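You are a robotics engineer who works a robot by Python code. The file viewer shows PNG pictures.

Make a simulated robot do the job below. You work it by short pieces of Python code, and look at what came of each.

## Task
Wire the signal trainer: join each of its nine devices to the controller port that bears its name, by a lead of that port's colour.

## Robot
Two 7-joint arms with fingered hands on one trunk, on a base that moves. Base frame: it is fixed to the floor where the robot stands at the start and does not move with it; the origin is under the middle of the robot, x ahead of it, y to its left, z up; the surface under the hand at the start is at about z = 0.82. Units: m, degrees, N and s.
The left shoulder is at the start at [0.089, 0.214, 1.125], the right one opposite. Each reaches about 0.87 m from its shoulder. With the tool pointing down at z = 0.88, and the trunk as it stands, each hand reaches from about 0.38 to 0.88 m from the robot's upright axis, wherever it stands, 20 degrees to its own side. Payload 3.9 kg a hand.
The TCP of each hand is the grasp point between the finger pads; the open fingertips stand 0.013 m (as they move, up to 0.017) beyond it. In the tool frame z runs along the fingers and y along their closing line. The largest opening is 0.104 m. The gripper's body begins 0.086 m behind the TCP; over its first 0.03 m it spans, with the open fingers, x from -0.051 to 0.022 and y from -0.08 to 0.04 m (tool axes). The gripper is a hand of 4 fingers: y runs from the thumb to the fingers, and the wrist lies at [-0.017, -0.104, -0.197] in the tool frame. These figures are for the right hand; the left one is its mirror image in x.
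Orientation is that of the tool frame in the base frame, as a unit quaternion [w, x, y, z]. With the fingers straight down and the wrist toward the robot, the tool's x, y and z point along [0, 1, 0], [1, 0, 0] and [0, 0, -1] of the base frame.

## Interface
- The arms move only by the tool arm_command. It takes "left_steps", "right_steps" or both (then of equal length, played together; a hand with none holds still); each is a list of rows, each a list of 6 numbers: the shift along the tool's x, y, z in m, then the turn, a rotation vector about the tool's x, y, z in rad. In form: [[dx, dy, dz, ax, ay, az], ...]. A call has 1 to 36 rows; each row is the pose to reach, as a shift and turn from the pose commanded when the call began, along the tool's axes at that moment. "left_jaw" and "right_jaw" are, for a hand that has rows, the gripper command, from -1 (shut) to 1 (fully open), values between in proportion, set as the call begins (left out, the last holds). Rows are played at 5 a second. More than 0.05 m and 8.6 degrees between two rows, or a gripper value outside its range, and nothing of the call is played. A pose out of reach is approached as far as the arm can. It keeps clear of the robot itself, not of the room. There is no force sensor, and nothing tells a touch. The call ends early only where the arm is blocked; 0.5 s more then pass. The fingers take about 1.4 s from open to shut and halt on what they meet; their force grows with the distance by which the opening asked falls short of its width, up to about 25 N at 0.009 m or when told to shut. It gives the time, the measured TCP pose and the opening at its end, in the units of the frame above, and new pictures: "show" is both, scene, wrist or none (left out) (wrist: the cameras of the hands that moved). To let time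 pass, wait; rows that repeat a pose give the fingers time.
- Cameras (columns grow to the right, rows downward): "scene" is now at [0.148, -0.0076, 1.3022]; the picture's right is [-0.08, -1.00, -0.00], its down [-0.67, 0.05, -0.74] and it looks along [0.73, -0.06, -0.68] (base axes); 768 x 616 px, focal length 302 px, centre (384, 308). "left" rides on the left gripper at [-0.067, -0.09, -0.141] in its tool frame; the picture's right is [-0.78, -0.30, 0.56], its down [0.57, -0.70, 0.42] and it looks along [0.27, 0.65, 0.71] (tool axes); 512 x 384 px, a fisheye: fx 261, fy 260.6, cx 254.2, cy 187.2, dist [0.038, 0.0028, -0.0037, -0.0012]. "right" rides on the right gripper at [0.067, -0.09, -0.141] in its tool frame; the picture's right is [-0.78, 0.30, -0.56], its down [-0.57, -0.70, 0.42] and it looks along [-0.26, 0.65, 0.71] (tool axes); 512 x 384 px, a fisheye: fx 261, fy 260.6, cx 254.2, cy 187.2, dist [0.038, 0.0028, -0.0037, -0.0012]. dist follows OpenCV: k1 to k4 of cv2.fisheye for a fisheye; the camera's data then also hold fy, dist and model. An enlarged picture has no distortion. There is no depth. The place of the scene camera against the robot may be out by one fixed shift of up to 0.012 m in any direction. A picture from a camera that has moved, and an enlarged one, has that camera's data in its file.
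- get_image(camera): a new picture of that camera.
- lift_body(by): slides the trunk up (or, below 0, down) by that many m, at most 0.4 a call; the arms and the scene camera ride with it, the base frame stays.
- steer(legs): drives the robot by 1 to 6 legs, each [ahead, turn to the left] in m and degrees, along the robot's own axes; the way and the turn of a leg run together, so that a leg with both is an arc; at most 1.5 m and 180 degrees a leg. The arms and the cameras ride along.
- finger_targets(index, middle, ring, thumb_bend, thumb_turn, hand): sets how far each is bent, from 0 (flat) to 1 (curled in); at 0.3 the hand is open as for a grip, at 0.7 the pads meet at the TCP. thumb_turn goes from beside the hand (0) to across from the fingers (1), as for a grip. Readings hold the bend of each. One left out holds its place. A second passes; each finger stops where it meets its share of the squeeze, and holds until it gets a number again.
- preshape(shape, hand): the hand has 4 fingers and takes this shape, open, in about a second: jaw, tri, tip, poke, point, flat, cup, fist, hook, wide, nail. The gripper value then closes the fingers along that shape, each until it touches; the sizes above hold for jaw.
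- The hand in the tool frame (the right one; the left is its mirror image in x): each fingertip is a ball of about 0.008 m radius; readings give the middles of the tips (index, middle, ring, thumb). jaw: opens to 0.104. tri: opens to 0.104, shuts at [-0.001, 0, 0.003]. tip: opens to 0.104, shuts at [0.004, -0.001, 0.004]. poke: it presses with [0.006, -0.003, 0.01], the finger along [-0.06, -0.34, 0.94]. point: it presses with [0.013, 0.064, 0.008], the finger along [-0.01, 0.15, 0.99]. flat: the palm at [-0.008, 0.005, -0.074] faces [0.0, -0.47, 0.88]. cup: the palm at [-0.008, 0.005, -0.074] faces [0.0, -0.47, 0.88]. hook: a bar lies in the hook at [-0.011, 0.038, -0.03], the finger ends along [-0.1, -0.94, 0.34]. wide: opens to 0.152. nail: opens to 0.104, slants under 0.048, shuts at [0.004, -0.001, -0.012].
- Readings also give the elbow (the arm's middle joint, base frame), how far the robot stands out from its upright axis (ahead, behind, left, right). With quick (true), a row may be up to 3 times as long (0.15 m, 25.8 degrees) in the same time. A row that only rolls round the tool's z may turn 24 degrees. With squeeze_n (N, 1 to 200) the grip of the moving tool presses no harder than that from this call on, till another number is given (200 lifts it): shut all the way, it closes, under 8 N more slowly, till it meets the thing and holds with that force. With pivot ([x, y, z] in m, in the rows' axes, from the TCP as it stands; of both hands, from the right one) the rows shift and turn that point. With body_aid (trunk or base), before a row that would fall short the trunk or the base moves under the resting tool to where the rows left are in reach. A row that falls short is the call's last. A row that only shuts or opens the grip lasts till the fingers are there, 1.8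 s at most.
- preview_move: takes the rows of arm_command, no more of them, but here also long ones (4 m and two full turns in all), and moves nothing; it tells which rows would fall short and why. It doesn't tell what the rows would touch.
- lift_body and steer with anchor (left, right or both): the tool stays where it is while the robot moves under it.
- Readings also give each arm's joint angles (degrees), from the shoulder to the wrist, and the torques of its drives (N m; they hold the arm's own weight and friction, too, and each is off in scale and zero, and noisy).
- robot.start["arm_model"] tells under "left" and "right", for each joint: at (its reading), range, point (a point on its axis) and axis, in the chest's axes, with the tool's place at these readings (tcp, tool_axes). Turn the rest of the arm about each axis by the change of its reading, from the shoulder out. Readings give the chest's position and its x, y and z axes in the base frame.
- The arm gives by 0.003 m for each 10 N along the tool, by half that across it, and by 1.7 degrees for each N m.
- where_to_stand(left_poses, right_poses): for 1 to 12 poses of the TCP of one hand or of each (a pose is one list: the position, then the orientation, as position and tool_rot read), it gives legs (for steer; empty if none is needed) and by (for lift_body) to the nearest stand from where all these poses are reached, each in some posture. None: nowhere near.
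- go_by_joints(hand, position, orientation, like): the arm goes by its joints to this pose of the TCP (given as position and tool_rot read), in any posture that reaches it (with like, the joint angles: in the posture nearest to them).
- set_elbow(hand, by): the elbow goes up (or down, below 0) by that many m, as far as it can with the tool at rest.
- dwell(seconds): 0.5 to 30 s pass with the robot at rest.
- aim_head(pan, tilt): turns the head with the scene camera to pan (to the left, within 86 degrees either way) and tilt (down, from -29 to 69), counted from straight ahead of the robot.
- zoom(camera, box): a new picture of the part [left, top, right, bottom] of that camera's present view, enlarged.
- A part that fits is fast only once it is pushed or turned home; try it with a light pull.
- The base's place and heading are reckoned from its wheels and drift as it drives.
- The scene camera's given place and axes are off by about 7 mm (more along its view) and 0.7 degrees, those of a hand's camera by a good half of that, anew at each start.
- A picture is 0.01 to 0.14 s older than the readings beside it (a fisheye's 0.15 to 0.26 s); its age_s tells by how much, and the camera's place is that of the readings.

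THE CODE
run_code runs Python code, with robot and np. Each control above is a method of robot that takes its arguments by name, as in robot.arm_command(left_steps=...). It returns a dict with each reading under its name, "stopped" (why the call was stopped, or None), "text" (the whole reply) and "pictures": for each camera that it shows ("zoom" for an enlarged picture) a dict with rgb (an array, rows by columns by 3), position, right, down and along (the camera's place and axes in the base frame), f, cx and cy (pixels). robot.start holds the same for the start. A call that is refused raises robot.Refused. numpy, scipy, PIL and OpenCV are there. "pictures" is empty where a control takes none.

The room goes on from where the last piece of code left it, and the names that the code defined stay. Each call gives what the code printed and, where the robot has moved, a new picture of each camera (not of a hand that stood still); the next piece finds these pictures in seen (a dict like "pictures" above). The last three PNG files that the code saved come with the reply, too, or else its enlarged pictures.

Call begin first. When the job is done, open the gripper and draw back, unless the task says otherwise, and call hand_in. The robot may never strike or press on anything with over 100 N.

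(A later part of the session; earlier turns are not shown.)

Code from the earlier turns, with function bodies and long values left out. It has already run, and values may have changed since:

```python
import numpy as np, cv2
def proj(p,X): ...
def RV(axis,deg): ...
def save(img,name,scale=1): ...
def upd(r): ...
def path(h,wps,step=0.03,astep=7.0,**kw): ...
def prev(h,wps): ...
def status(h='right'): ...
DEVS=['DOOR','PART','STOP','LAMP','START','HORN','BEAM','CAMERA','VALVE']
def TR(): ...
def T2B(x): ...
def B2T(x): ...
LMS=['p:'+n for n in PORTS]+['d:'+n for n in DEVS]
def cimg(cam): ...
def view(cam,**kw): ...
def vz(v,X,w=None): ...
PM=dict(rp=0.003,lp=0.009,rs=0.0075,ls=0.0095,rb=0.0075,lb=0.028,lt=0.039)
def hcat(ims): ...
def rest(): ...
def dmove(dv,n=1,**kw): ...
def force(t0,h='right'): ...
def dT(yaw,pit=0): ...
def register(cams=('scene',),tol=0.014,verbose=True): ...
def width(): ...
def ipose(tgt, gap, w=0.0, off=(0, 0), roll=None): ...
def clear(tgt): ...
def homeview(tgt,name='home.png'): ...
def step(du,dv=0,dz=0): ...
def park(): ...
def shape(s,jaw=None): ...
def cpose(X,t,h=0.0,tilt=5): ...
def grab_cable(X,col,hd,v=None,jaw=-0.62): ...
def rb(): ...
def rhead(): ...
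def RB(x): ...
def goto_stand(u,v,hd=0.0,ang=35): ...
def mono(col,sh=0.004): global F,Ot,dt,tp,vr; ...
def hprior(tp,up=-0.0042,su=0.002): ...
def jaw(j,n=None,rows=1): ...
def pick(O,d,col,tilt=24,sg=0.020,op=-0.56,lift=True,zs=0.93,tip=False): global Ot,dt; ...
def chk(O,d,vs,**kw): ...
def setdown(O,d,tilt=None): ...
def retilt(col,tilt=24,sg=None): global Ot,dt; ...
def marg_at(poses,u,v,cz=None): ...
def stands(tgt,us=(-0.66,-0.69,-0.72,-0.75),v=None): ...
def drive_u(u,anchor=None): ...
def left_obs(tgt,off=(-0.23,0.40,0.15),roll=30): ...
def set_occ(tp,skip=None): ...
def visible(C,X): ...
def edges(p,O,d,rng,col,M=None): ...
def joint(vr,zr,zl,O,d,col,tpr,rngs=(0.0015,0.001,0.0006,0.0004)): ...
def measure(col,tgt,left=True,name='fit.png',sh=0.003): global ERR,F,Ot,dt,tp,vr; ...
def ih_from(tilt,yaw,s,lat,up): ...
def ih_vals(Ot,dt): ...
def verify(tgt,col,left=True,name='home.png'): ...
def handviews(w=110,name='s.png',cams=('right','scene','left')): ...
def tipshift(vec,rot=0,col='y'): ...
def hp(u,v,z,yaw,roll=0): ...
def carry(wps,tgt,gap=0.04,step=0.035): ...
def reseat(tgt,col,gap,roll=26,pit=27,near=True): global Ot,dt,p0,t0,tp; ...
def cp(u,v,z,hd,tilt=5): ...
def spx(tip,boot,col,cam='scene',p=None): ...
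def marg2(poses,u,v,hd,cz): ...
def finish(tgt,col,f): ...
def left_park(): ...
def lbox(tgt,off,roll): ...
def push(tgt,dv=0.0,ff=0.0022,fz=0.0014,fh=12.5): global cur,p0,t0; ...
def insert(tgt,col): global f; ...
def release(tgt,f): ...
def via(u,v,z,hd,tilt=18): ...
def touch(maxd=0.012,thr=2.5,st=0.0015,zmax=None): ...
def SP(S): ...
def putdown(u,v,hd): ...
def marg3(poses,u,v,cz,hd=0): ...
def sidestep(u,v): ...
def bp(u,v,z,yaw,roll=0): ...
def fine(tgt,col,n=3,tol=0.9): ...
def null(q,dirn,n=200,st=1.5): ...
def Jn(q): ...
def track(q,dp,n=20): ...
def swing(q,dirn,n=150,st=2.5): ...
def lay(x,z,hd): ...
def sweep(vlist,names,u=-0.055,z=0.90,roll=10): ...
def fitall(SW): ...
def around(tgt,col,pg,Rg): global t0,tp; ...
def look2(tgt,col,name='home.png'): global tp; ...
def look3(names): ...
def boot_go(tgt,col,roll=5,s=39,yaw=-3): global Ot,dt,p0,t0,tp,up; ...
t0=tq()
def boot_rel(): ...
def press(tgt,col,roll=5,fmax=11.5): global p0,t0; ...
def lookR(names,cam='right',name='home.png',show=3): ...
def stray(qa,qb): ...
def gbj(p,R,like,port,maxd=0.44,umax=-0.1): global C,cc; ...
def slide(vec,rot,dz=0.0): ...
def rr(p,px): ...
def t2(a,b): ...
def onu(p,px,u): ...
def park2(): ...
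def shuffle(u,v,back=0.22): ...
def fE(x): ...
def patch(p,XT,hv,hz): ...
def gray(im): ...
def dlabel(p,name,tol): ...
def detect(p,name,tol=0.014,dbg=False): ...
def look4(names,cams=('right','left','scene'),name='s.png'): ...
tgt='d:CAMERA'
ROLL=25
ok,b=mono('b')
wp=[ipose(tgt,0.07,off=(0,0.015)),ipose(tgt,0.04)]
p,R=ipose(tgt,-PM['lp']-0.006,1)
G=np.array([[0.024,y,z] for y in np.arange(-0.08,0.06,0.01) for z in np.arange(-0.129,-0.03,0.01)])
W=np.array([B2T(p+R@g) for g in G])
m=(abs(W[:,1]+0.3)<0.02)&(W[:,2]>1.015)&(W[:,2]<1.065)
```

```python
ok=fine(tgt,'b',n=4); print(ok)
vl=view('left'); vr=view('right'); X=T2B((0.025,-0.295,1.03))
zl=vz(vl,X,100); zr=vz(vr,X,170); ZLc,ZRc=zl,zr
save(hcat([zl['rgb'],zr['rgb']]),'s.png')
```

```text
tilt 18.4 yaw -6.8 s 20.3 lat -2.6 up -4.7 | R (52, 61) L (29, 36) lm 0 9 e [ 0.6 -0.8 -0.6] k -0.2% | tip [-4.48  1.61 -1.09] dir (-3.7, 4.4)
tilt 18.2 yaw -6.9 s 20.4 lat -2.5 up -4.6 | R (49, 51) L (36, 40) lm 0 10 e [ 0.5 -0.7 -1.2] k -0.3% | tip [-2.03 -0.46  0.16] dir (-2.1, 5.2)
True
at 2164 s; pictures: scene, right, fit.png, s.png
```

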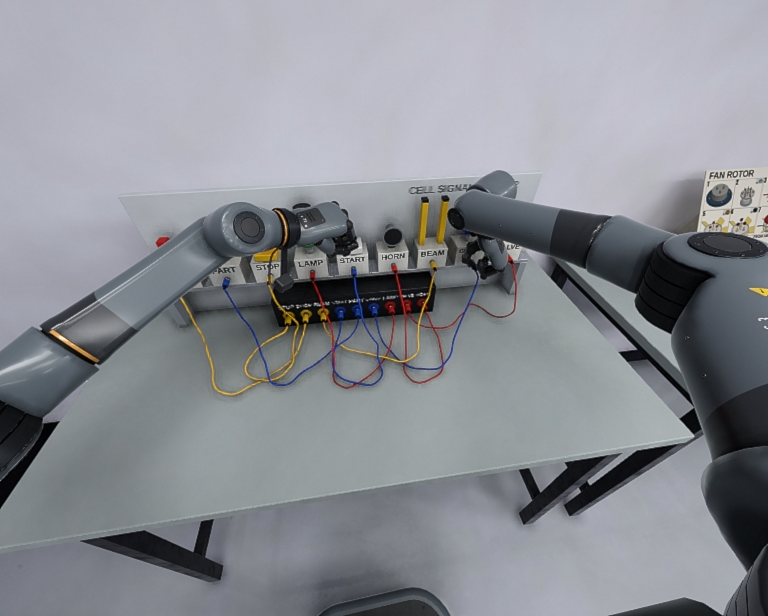

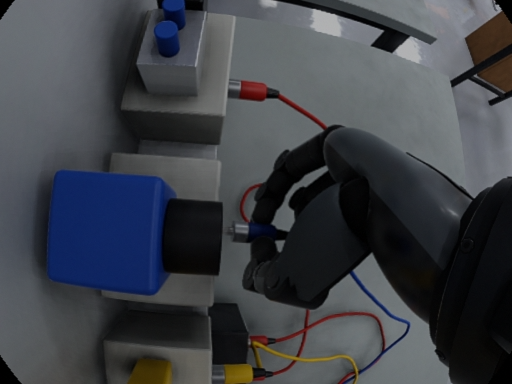

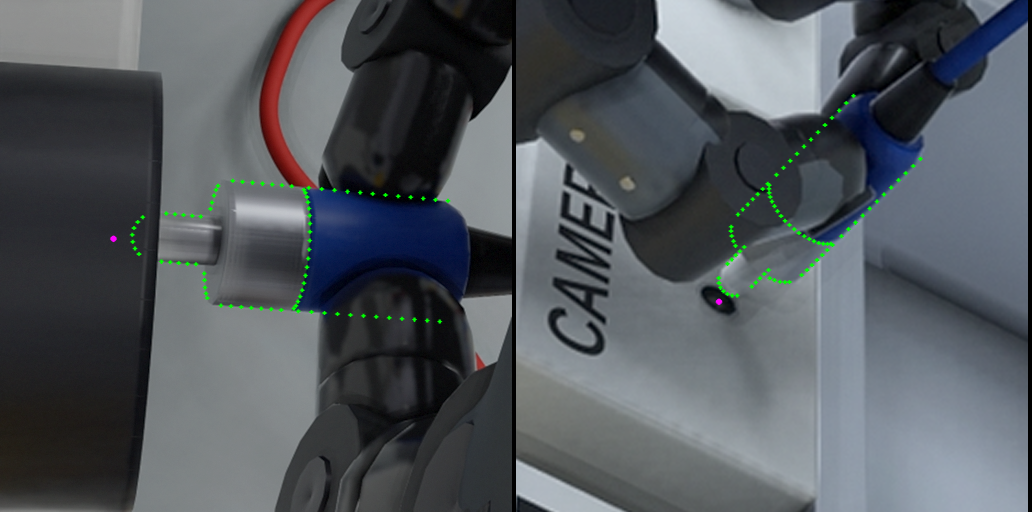

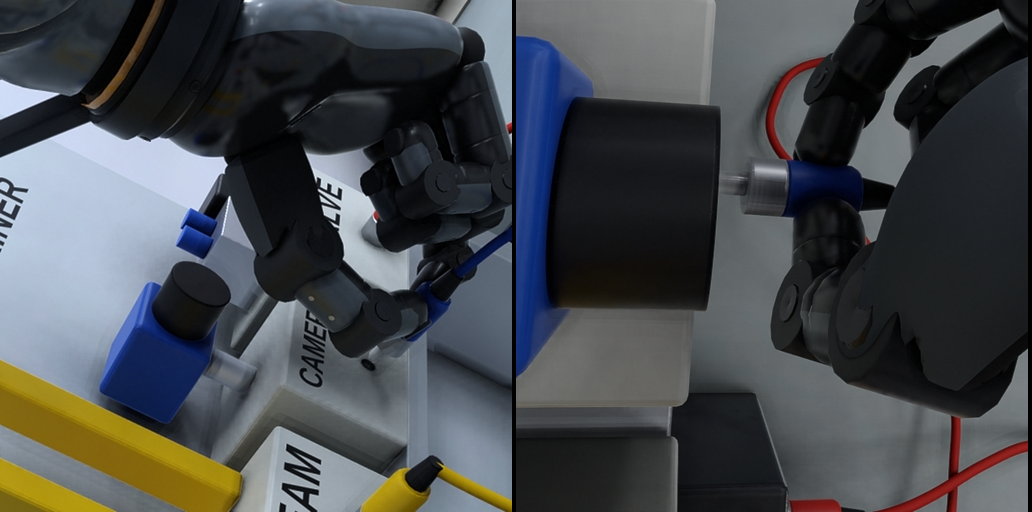

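```python
insert(tgt,'b')
vl=view('left'); save(vz(vl,T2B((0.025,-0.295,1.03)),100)['rgb'],'s.png')
```

```text
0.5:0.2(1|-0.4,-0.6) -1.5:0.2(2|-1.1,0.5) -3.5:1.7(3|0.9,-0.2) -5.5:4.1(5|2.0,0.4) -7.5:5.7(6|-0.8,0.5) -9.5:6.1(9|1.5,0.8) -11.5:6.6(9|-0.5,1.3) -13.5:7.3(13|0.2,0.1) -15.5:5.0(13|-0.9,0.5) -17.0:9.0(13|-2.4,0.9) -18.3:8.8(15|-2.2,-0.1) -19.6:9.6(16|-0.6,-0.7) -20.9:11.4(16|0.6,0.7) -22.0:12.5(17|0.2,0.2) -23.2:12.9(18|-0.5,0.1)
F [12.9  1.2  5.1] fb [-0.9 -1.8]
at 2173 s; pictures: scene, right, home.png, s.png
```

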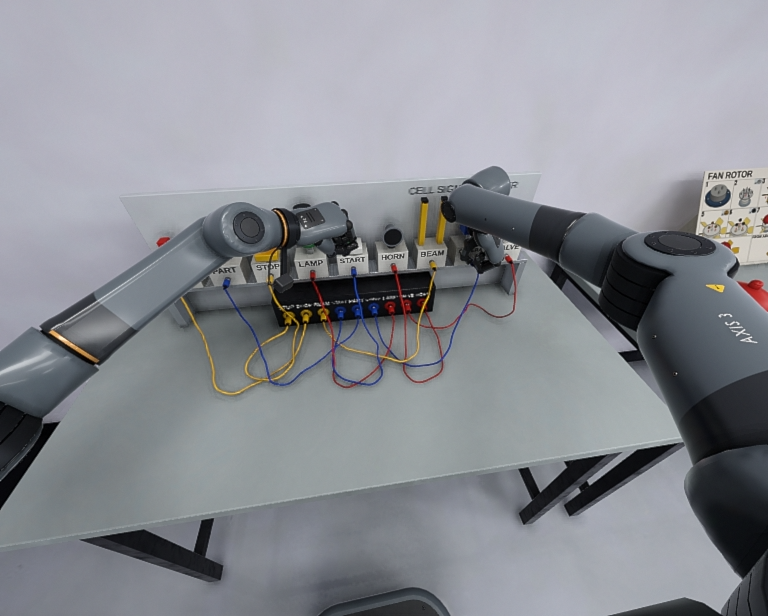

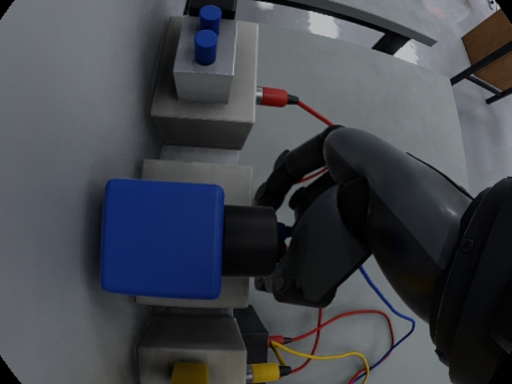

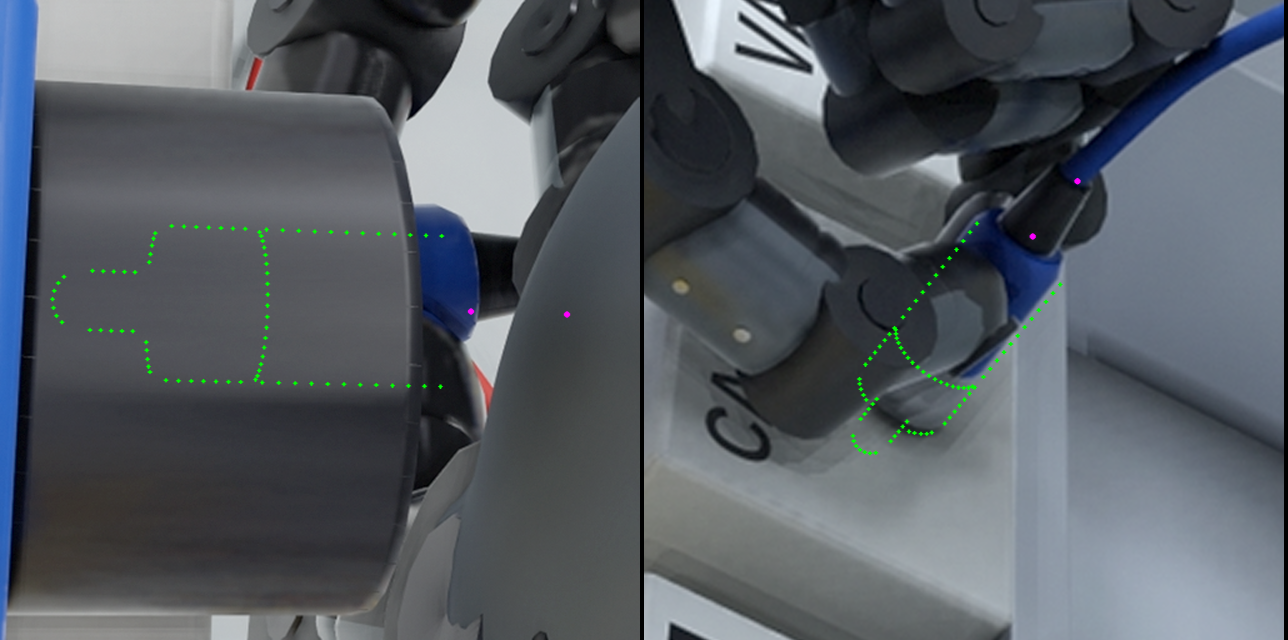

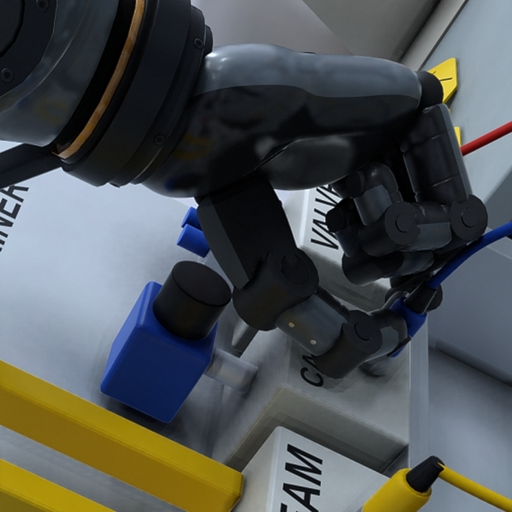

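```python
f=step(-1,1.5,0); f=step(0,1.3,-0.3); f=step(1,0.5,0); rest(); homeview(tgt)
```

```text
(-1, 1.5, 0) [17.8 -1.1  2.5] F [12.1  0.5  2.1] w 23.2 q [-0.192, 0.895, -0.355, 0.188] 
(0, 1.3, -0.3) [17.8 -1.   2.5] F [10.9  2.3  2.6] w 23.2 q [-0.192, 0.895, -0.356, 0.188] 
(1, 0.5, 0) [17.9 -0.7  2.4] F [11.1  3.4  3.7] w 23.2 q [-0.191, 0.895, -0.355, 0.189]
at 2175 s; pictures: scene, home.png
```

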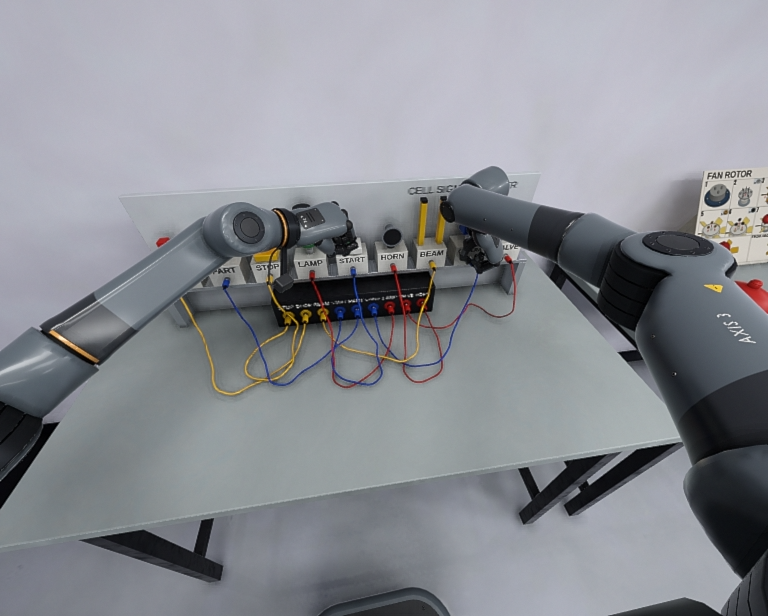

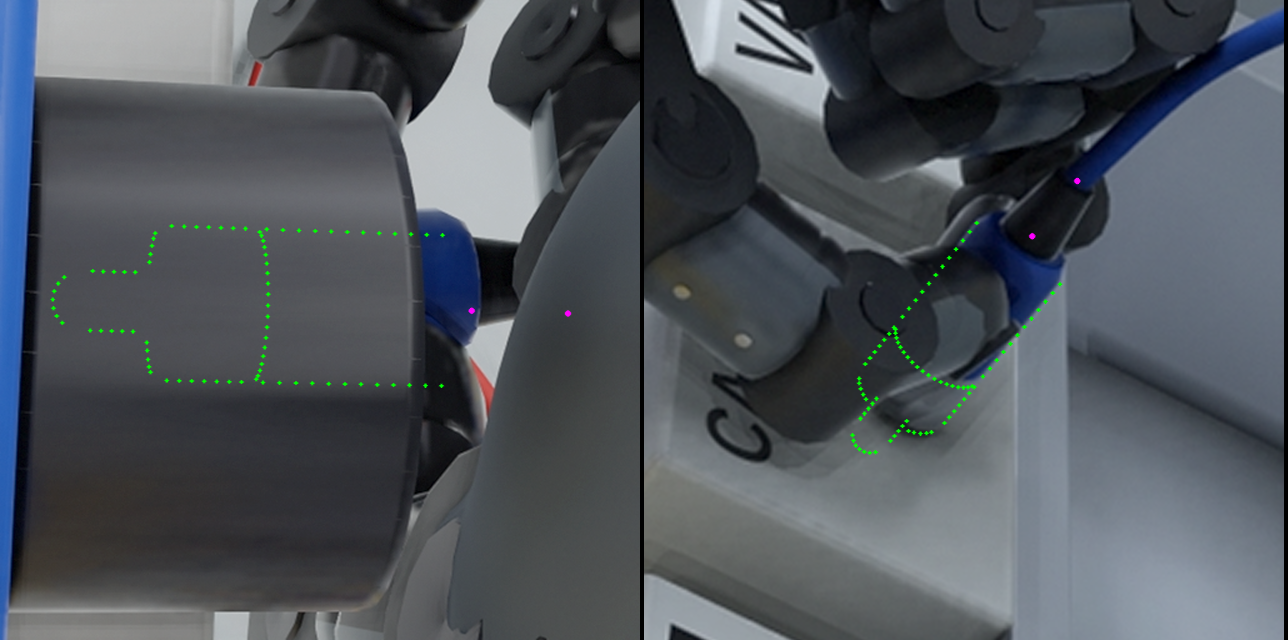

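```python
dmove(TR()@np.array([-0.0055,-0.0015,-0.0008]),2); print((TR().T@force(t0)).round(1))
jaw(-0.56); up=RV(dT(0),ROLL)@np.array([0,0,1.]); dmove(up*0.008-dT(0)*0.012,3); dmove(up*0.014-dT(0)*0.008,3); dmove(up*0.013-dT(0)*0.033,4); rest()
verify(tgt,'b'); _=look4(['d:CAMERA','d:VALVE','d:BEAM'],cams=('left','right','scene'))
```

```text
[3.3 2.7 0.6]
VERIFY d:CAMERA [-0.06 -0.02 -0.14] (1.6, 1.6) 110 113
lm [10, 2, 13]
d:CAMERA 3 [-0.06 -0.02 -0.15] (1.7, 1.7) 179
d:VALVE 3 [-0.08 -0.13 -0.01] (1.5, 2.2) 141
d:BEAM 3 [-0.07  0.12 -0.01] (-0.1, 2.3) 180
at 2181 s; pictures: scene, right, home.png, s.png
```

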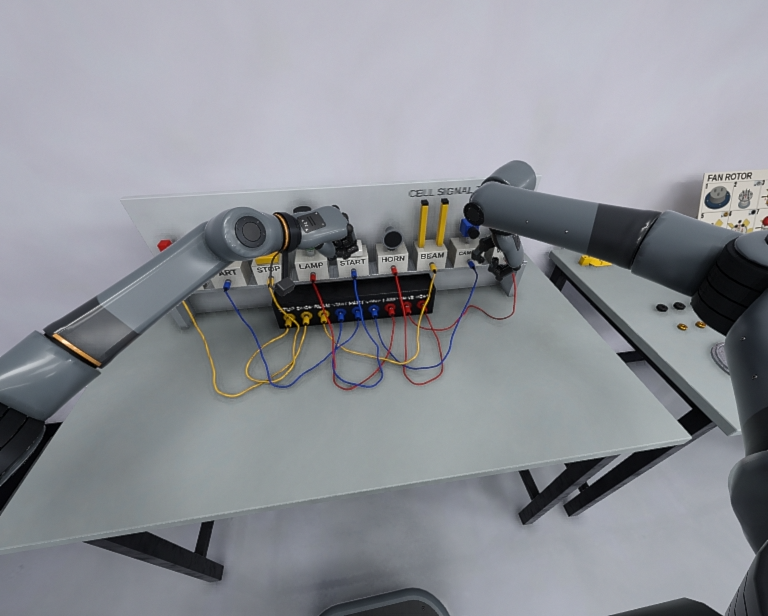

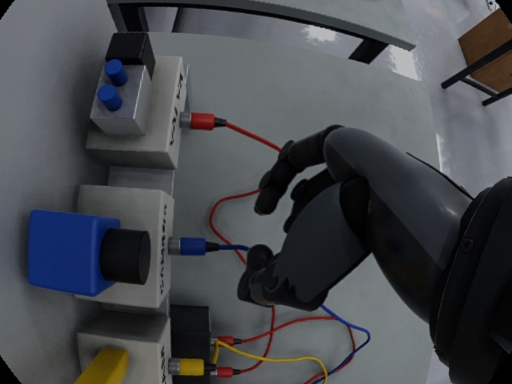

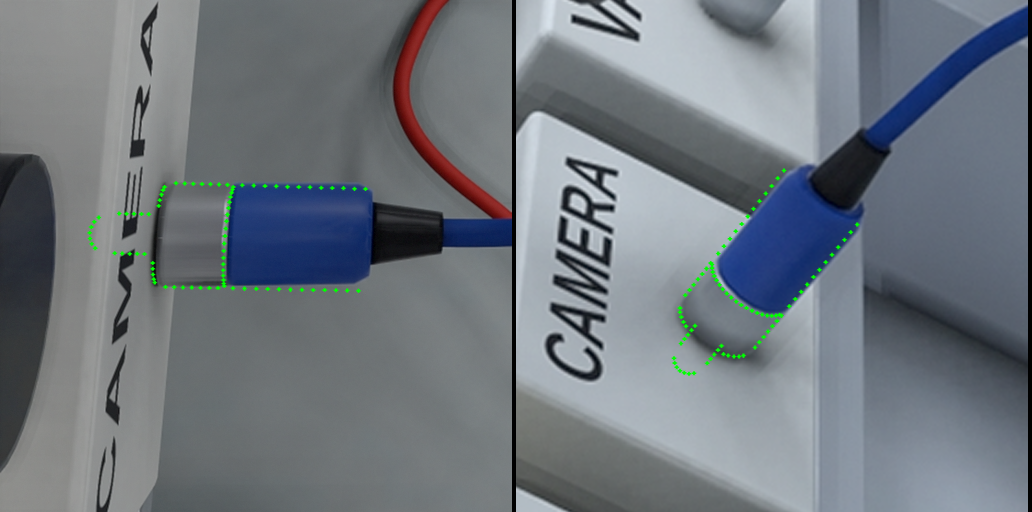

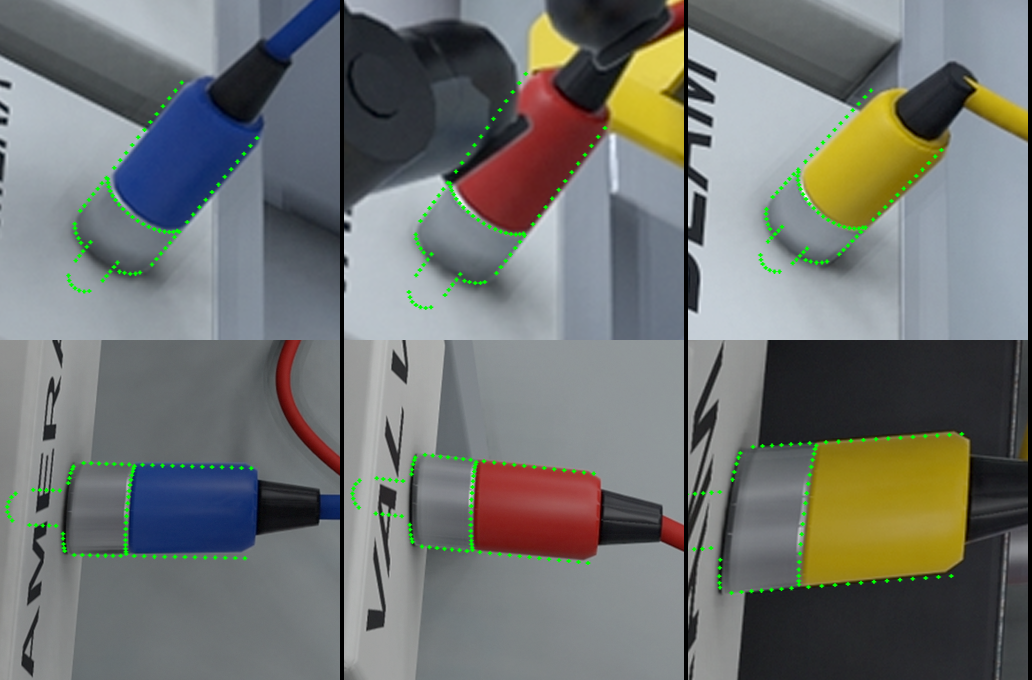

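```python
dmove([0,0,0.02]-dT(0)*0.04,2); left_park(); via(-0.20,-0.50,1.06,70,18); rest(); status()
upd(robot.aim_head(pan=0,tilt=42)); rest()
P=cimg('scene')
a=proj(P,T2B((-0.1,0.45,0.9))); b=proj(P,T2B((-0.1,-0.45,0.9))); print(a,b)
for i,(vc,nm) in enumerate([(0.22,'a.png'),(0.0,'b.png'),(-0.22,'c.png')]):
    c=proj(P,T2B((-0.07,vc,0.89))); w=200; h=w*616/768
    z=robot.zoom(camera='scene',box=[float(c[0]-w/2),float(c[1]-h/2),float(c[0]+w/2),float(c[1]+h/2)]); save(cv2.resize(z['pictures']['zoom']['rgb'],None,fx=1.4,fy=1.4,interpolation=cv2.INTER_CUBIC),nm)
```

```text
right p [0.5213, -0.6693, 1.0599] q [-0.085, 0.929, 0.336, 0.131] w 0.0242 J [60.6, 119.1, -74.3, 110.3, 93.4, -39.0, 55.3] elbow [0.0917, -0.5065, 1.3196] chest [0.1457, -0.0166, 1.2026]
[212.0962 322.8298] [601.5839 330.8883]
at 2190 s; pictures: scene, right, left, a.png, b.png, c.png
```

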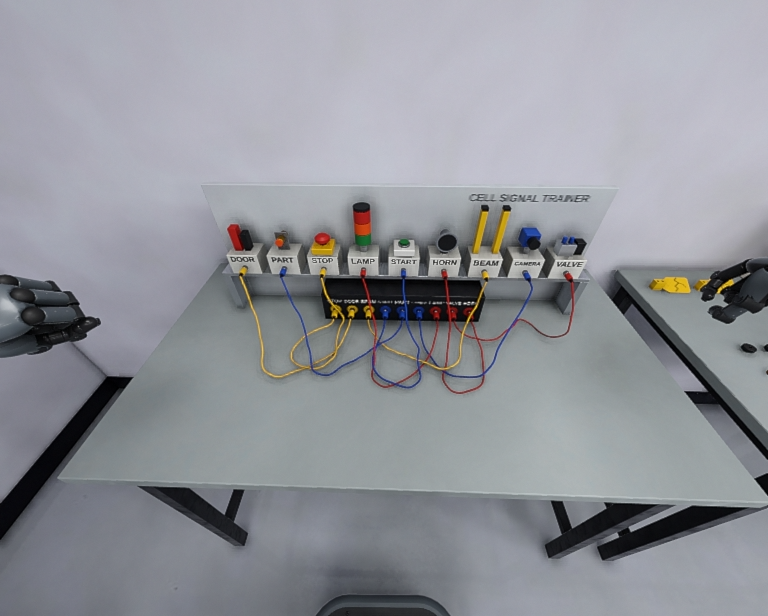

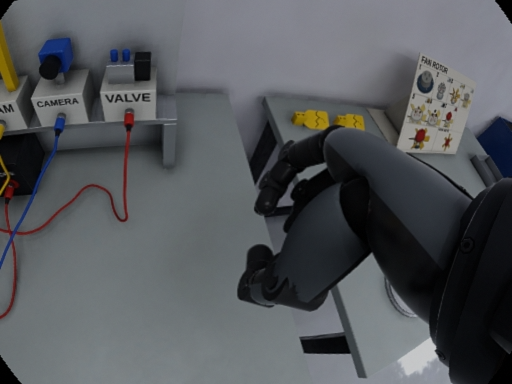

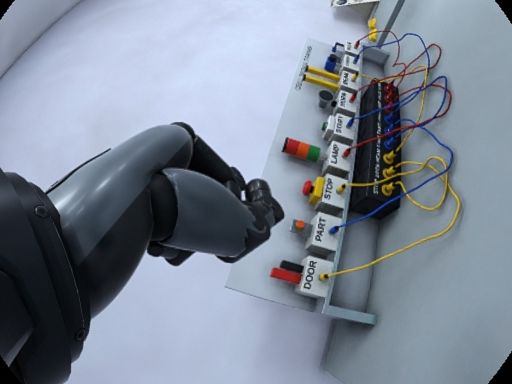

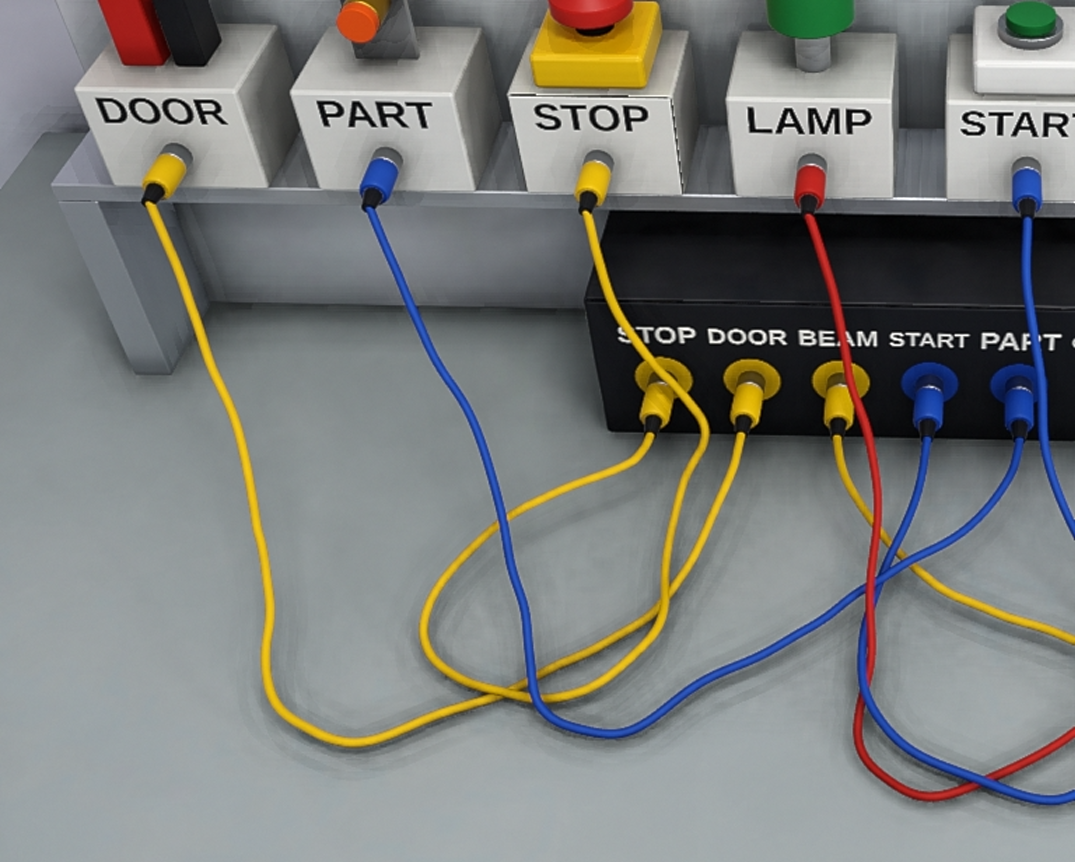

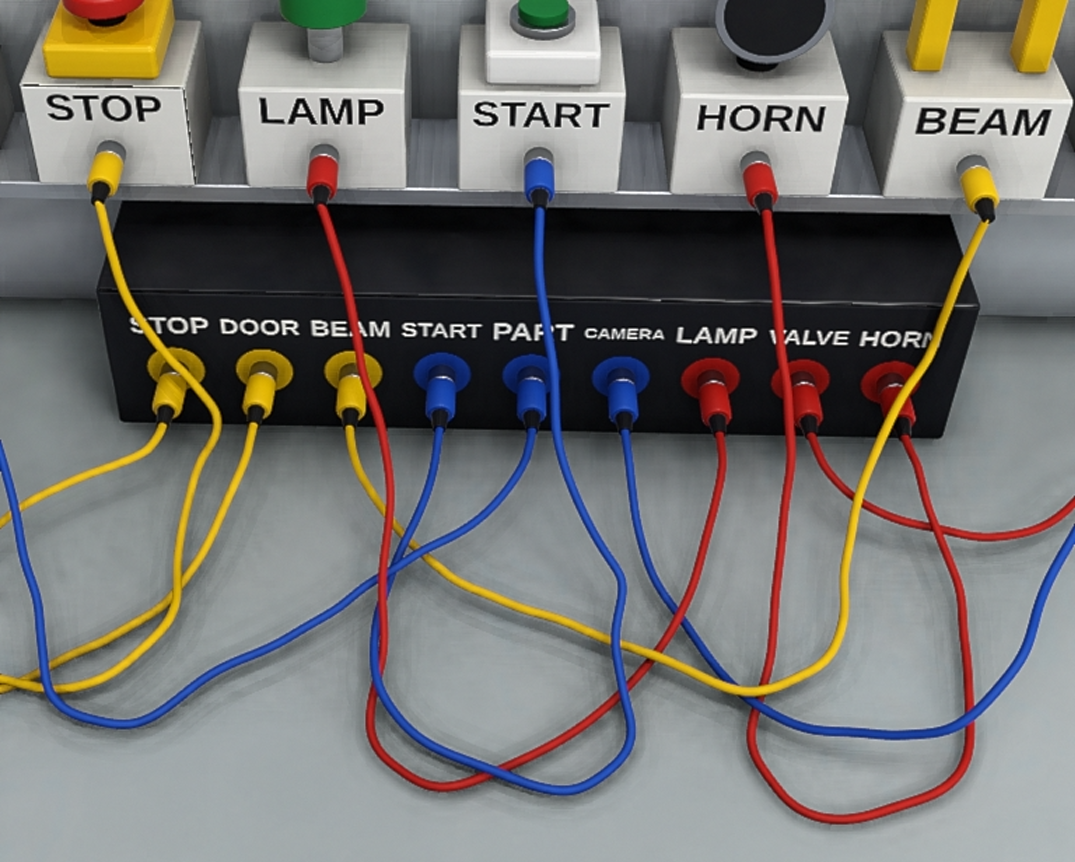

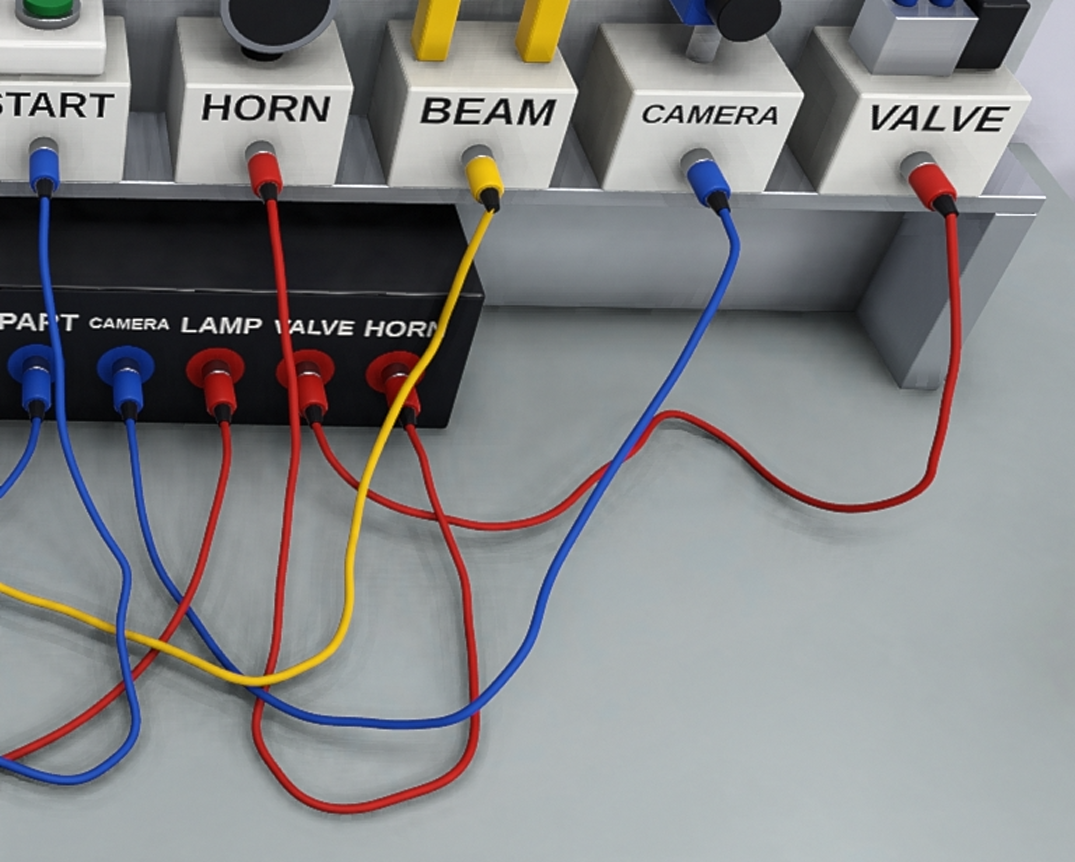

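```python
via(-0.20,-0.22,1.06,70,18)
lbox('p:START',(-0.25,0.40,0.25),35); print(left_obs('p:START',off=(-0.25,0.40,0.25),roll=35)); rest()
R1_=look4(['p:STOP','p:DOOR','p:BEAM','p:START','p:PART'],cams=('left','scene','right'),name='a.png')
R2_=look4(['p:CAMERA','p:LAMP','p:VALVE','p:HORN'],cams=('left','right','scene'),name='b.png')
R3_=look4(['d:'+k for k in DEVS],cams=('left','scene','right'),name='c.png')
```

```text
left box [-0.203  0.323  1.027] [-0.05   0.454  1.192] tcp [-0.097  0.371  1.048]
True
lm [15, 17, 12]
p:STOP 2 [-0.7   0.36  0.02] (-0.4, 3.2) 106
p:DOOR 2 [-0.55  0.25 -0.2 ] (-1.4, 0.6) 117
p:BEAM 3 [-0.49 -0.19 -0.2 ] (0.9, 1.6) 180
p:START 3 [-0.26  0.05 -0.3 ] (-0.3, 1.3) 177
p:PART 3 [-0.29 -0.04 -0.11] (-0.5, 0.6) 169
lm [15, 12, 17]
p:CAMERA 3 [-0.18  0.06  0.06] (0.1, 0.3) 184
p:LAMP 3 [-0.55  0.1   0.07] (1.9, 1.0) 163
p:VALVE 3 [-0.27  0.28  0.21] (1.0, 1.5) 158
p:HORN 3 [-0.28  0.23  0.31] (0.7, 1.7) 159
lm [15, 17, 12]
d:DOOR 2 [-0.19 -0.01  0.39] (0.4, 2.0) 129
d:PART 2 [-0.12 -0.19 -0.23] (1.3, 0.8) 115
d:STOP 2 [-0.31 -0.16  0.02] (-0.5, 0.9) 117
d:LAMP 2 [-0.22 -0.07  0.06] (1.2, 1.3) 122
d:START 3 [ 0.2   0.1  -0.13] (0.2, 0.7) 200
d:HORN 3 [-0.32 -0.09 -0.12] (1.5, 1.1) 178
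d:BEAM 3 [-0.69 -0.1  -0.44] (-1.3, 0.5) 181
d:CAMERA 3 [-0.2   0.04  0.11] (1.9, 2.8) 195
d:VALVE 3 [-0.43  0.24  0.13] (1.8, 2.3) 125
at 2195 s; pictures: scene, right, left, a.png, b.png
```

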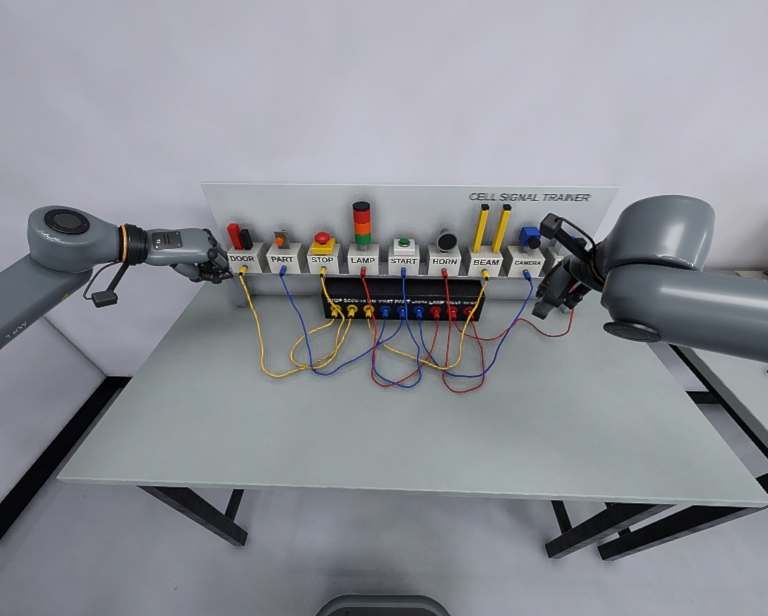

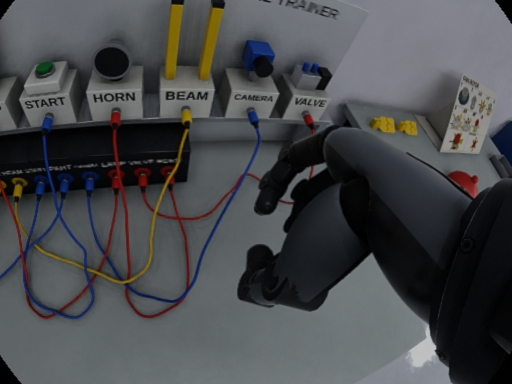

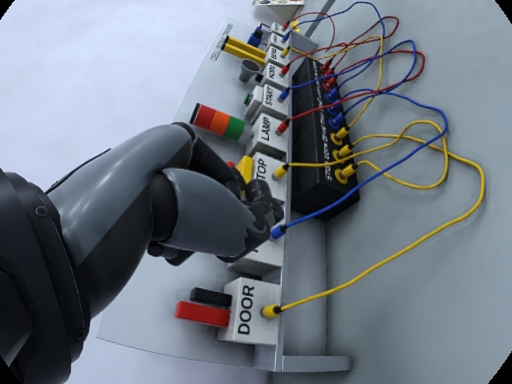

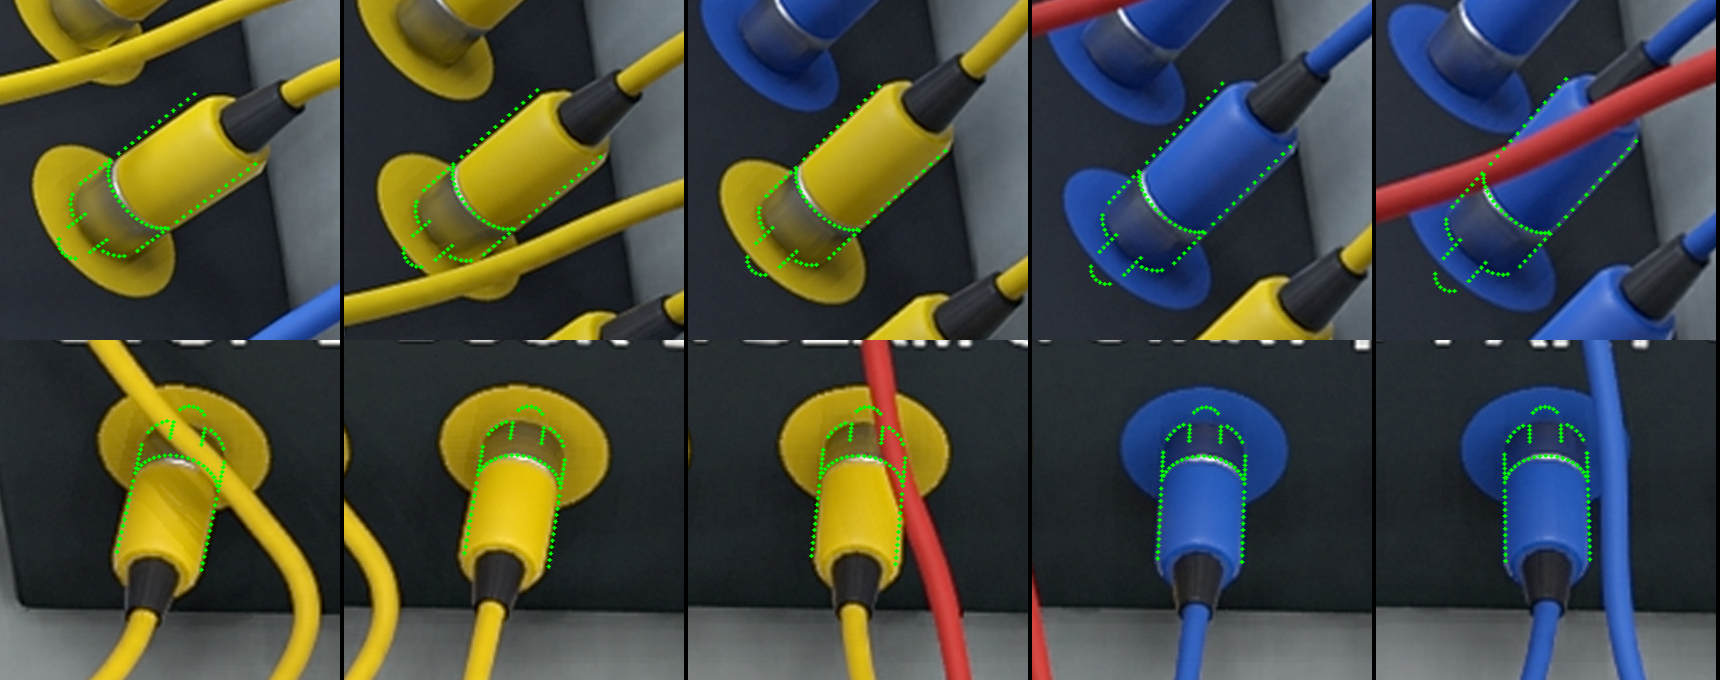

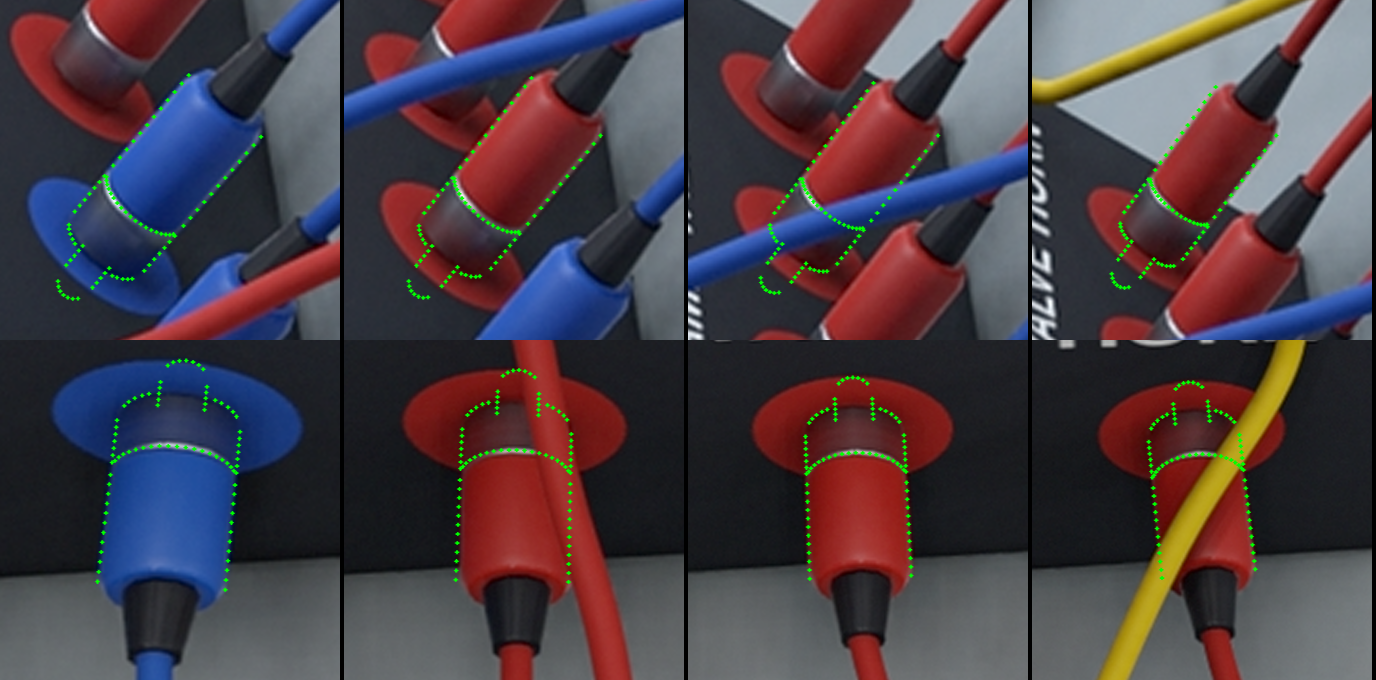

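```python
left_park(); x=rb(); via(x[0]+0.46,x[1]-0.50,1.12,90,12); rest()
upd(robot.steer(legs=[[-0.10,0]])); rest()
for h in ('left','right'): upd(robot.preshape(shape='jaw',hand=h))
r=upd(robot.arm_command(left_steps=[[0]*6]*3,right_steps=[[0]*6]*3,left_jaw=1,right_jaw=1)); print(r['left_width'],r['right_width'])
upd(robot.dwell(seconds=15)); rest(); register(('scene',))
R4_=look4(LMS[:9],cams=('left','scene','right'),name='n.png'); R5_=look4(LMS[9:],cams=('left','scene','right'),name='n.png')
P=cimg('scene'); c=proj(P,T2B((-0.05,0,0.92))); w=360; h=w*616/768
z=robot.zoom(camera='scene',box=[float(c[0]-w/2),float(c[1]-h/2),float(c[0]+w/2),float(c[1]+h/2)]); save(cv2.resize(z['pictures']['zoom']['rgb'],None,fx=1.6,fy=1.6,interpolation=cv2.INTER_CUBIC),'a.png'); save(np.zeros((8,8,3),np.uint8),'n.png')
```

```text
0.1012 0.0958
reg [18] [1.1 1.2 0.3] cost 0.2 robot [-0.833   0.0244] 1.2
lm [17, 18, 10]
p:STOP 2 [-1.32  0.11  0.23] (-1.2, 3.3) 125
p:DOOR 2 [-1.06  0.2  -0.2 ] (-1.3, -0.4) 121
p:BEAM 3 [-1.05 -0.27  0.11] (0.6, 1.7) 182
p:START 3 [-0.64 -0.01  0.09] (-0.4, 1.4) 162
p:PART 3 [-0.29  0.19 -0.53] (-0.1, -0.9) 165
p:CAMERA 3 [-0.51 -0.04 -0.02] (-0.2, -0.5) 166
p:LAMP 3 [-1.01  0.03  0.23] (1.5, 0.8) 170
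p:VALVE 3 [-0.85  0.18  0.27] (0.5, 0.1) 164
p:HORN 3 [-0.83  0.43  0.52] (1.2, 1.0) 148
lm [17, 18, 10]
d:DOOR 2 [-0.56  0.03  0.04] (0.7, 0.0) 135
d:PART 2 [-0.04 -0.11  0.03] (1.7, 1.7) 143
d:STOP 2 [-0.59  0.13  0.37] (0.9, 2.0) 137
d:LAMP 3 [-0.7  -0.16  0.23] (1.1, 1.2) 211
d:START 3 [ 0.27  0.06 -0.03] (0.0, 0.9) 204
d:HORN 3 [-0.65  0.01  0.14] (1.7, 1.3) 204
d:BEAM 3 [-0.76  0.25  0.11] (-0.0, 2.5) 194
d:CAMERA 3 [-0.27  0.02  0.06] (1.6, 2.0) 189
d:VALVE 3 [-0.65  0.08  0.1 ] (1.0, 1.8) 190
at 2250 s; pictures: scene, right, left, a.png, n.png
```

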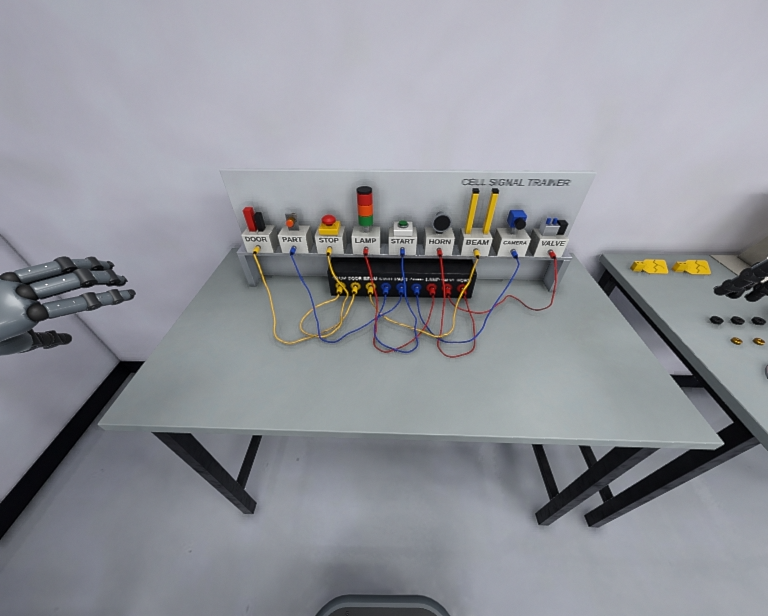

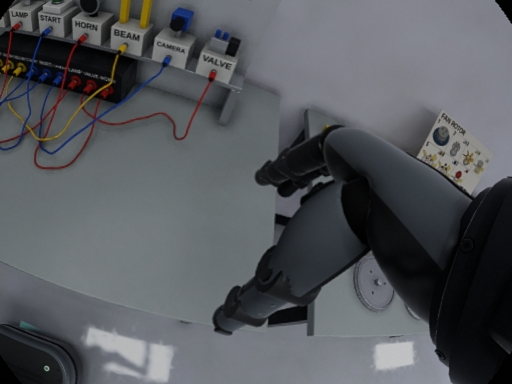

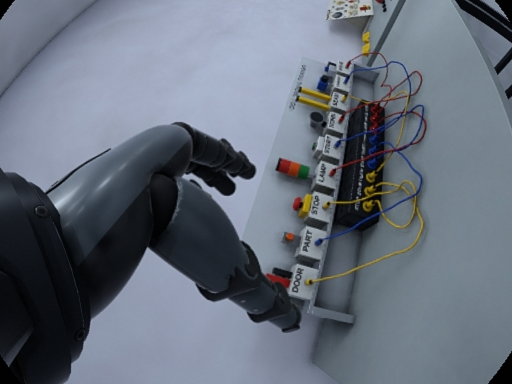

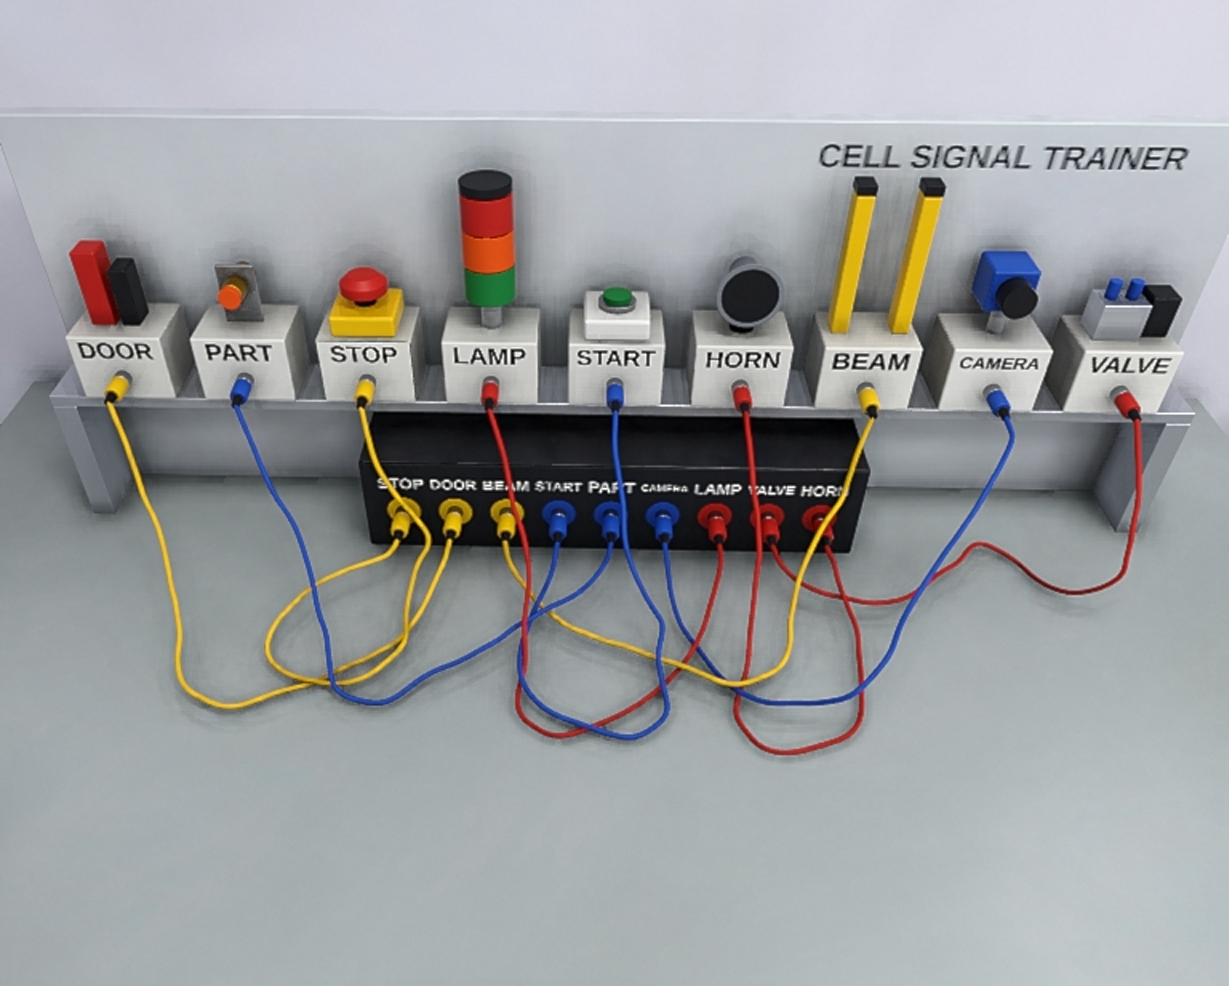

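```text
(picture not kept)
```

```python
upd(robot.preshape(shape='fist',hand='left')); shape('nail',-0.56)
upd(robot.steer(legs=[[0.10,0]])); rest(); register(('scene',))
via(-0.20,-0.22,1.06,70,18); print(left_obs('p:START',off=(-0.25,0.40,0.25),roll=35)); rest()
R6_=look4(LMS[:9],cams=('left','scene','right'),name='n.png'); R7_=look4(LMS[9:],cams=('left','scene','right'),name='n.png')
vl=view('left'); save(vz(vl,T2B((-0.015,0.135,0.859)),86)['rgb'],'a.png'); save(np.zeros((8,8,3),np.uint8),'n.png')
```

```text
reg [18] [0.6 0.8 0.8] cost 0.5 robot [-0.7325  0.0334] 1.5
True
lm [15, 17, 12]
p:STOP 2 [-0.48  0.38 -0.23] (-0.4, 3.1) 109
p:DOOR 2 [-0.36  0.25 -0.3 ] (-1.4, 0.7) 126
p:BEAM 3 [-0.43  0.02 -0.2 ] (1.0, 1.7) 182
p:START 3 [-0.3   0.08 -0.16] (-0.4, 1.2) 172
p:PART 3 [-0.25  0.11 -0.06] (-0.3, 0.3) 171
p:CAMERA 3 [-0.02  0.17 -0.02] (0.2, 0.3) 180
p:LAMP 3 [-0.56 -0.12  0.1 ] (1.3, 0.6) 157
p:VALVE 3 [-0.26  0.26  0.36] (0.9, 1.5) 162
p:HORN 3 [-0.18  0.21  0.34] (0.7, 1.7) 162
lm [15, 17, 12]
d:DOOR 2 [-0.3  -0.    0.48] (0.3, 2.1) 129
d:PART 2 [-0.08 -0.13 -0.07] (1.4, 1.4) 119
d:STOP 2 [-0.31 -0.13  0.07] (-0.3, 1.2) 117
d:LAMP 2 [-0.37 -0.16  0.2 ] (1.0, 1.2) 123
d:START 3 [0.12 0.03 0.12] (-0.1, 0.9) 200
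d:HORN 3 [-0.33 -0.06  0.05] (1.5, 1.0) 179
d:BEAM 3 [-0.64 -0.01  0.  ] (-1.0, 1.6) 183
d:CAMERA 3 [-0.13 -0.06  0.01] (1.6, 2.3) 187
d:VALVE 3 [-0.35  0.48  0.32] (2.5, 2.7) 125
at 2264 s; pictures: scene, right, left, a.png, n.png
```

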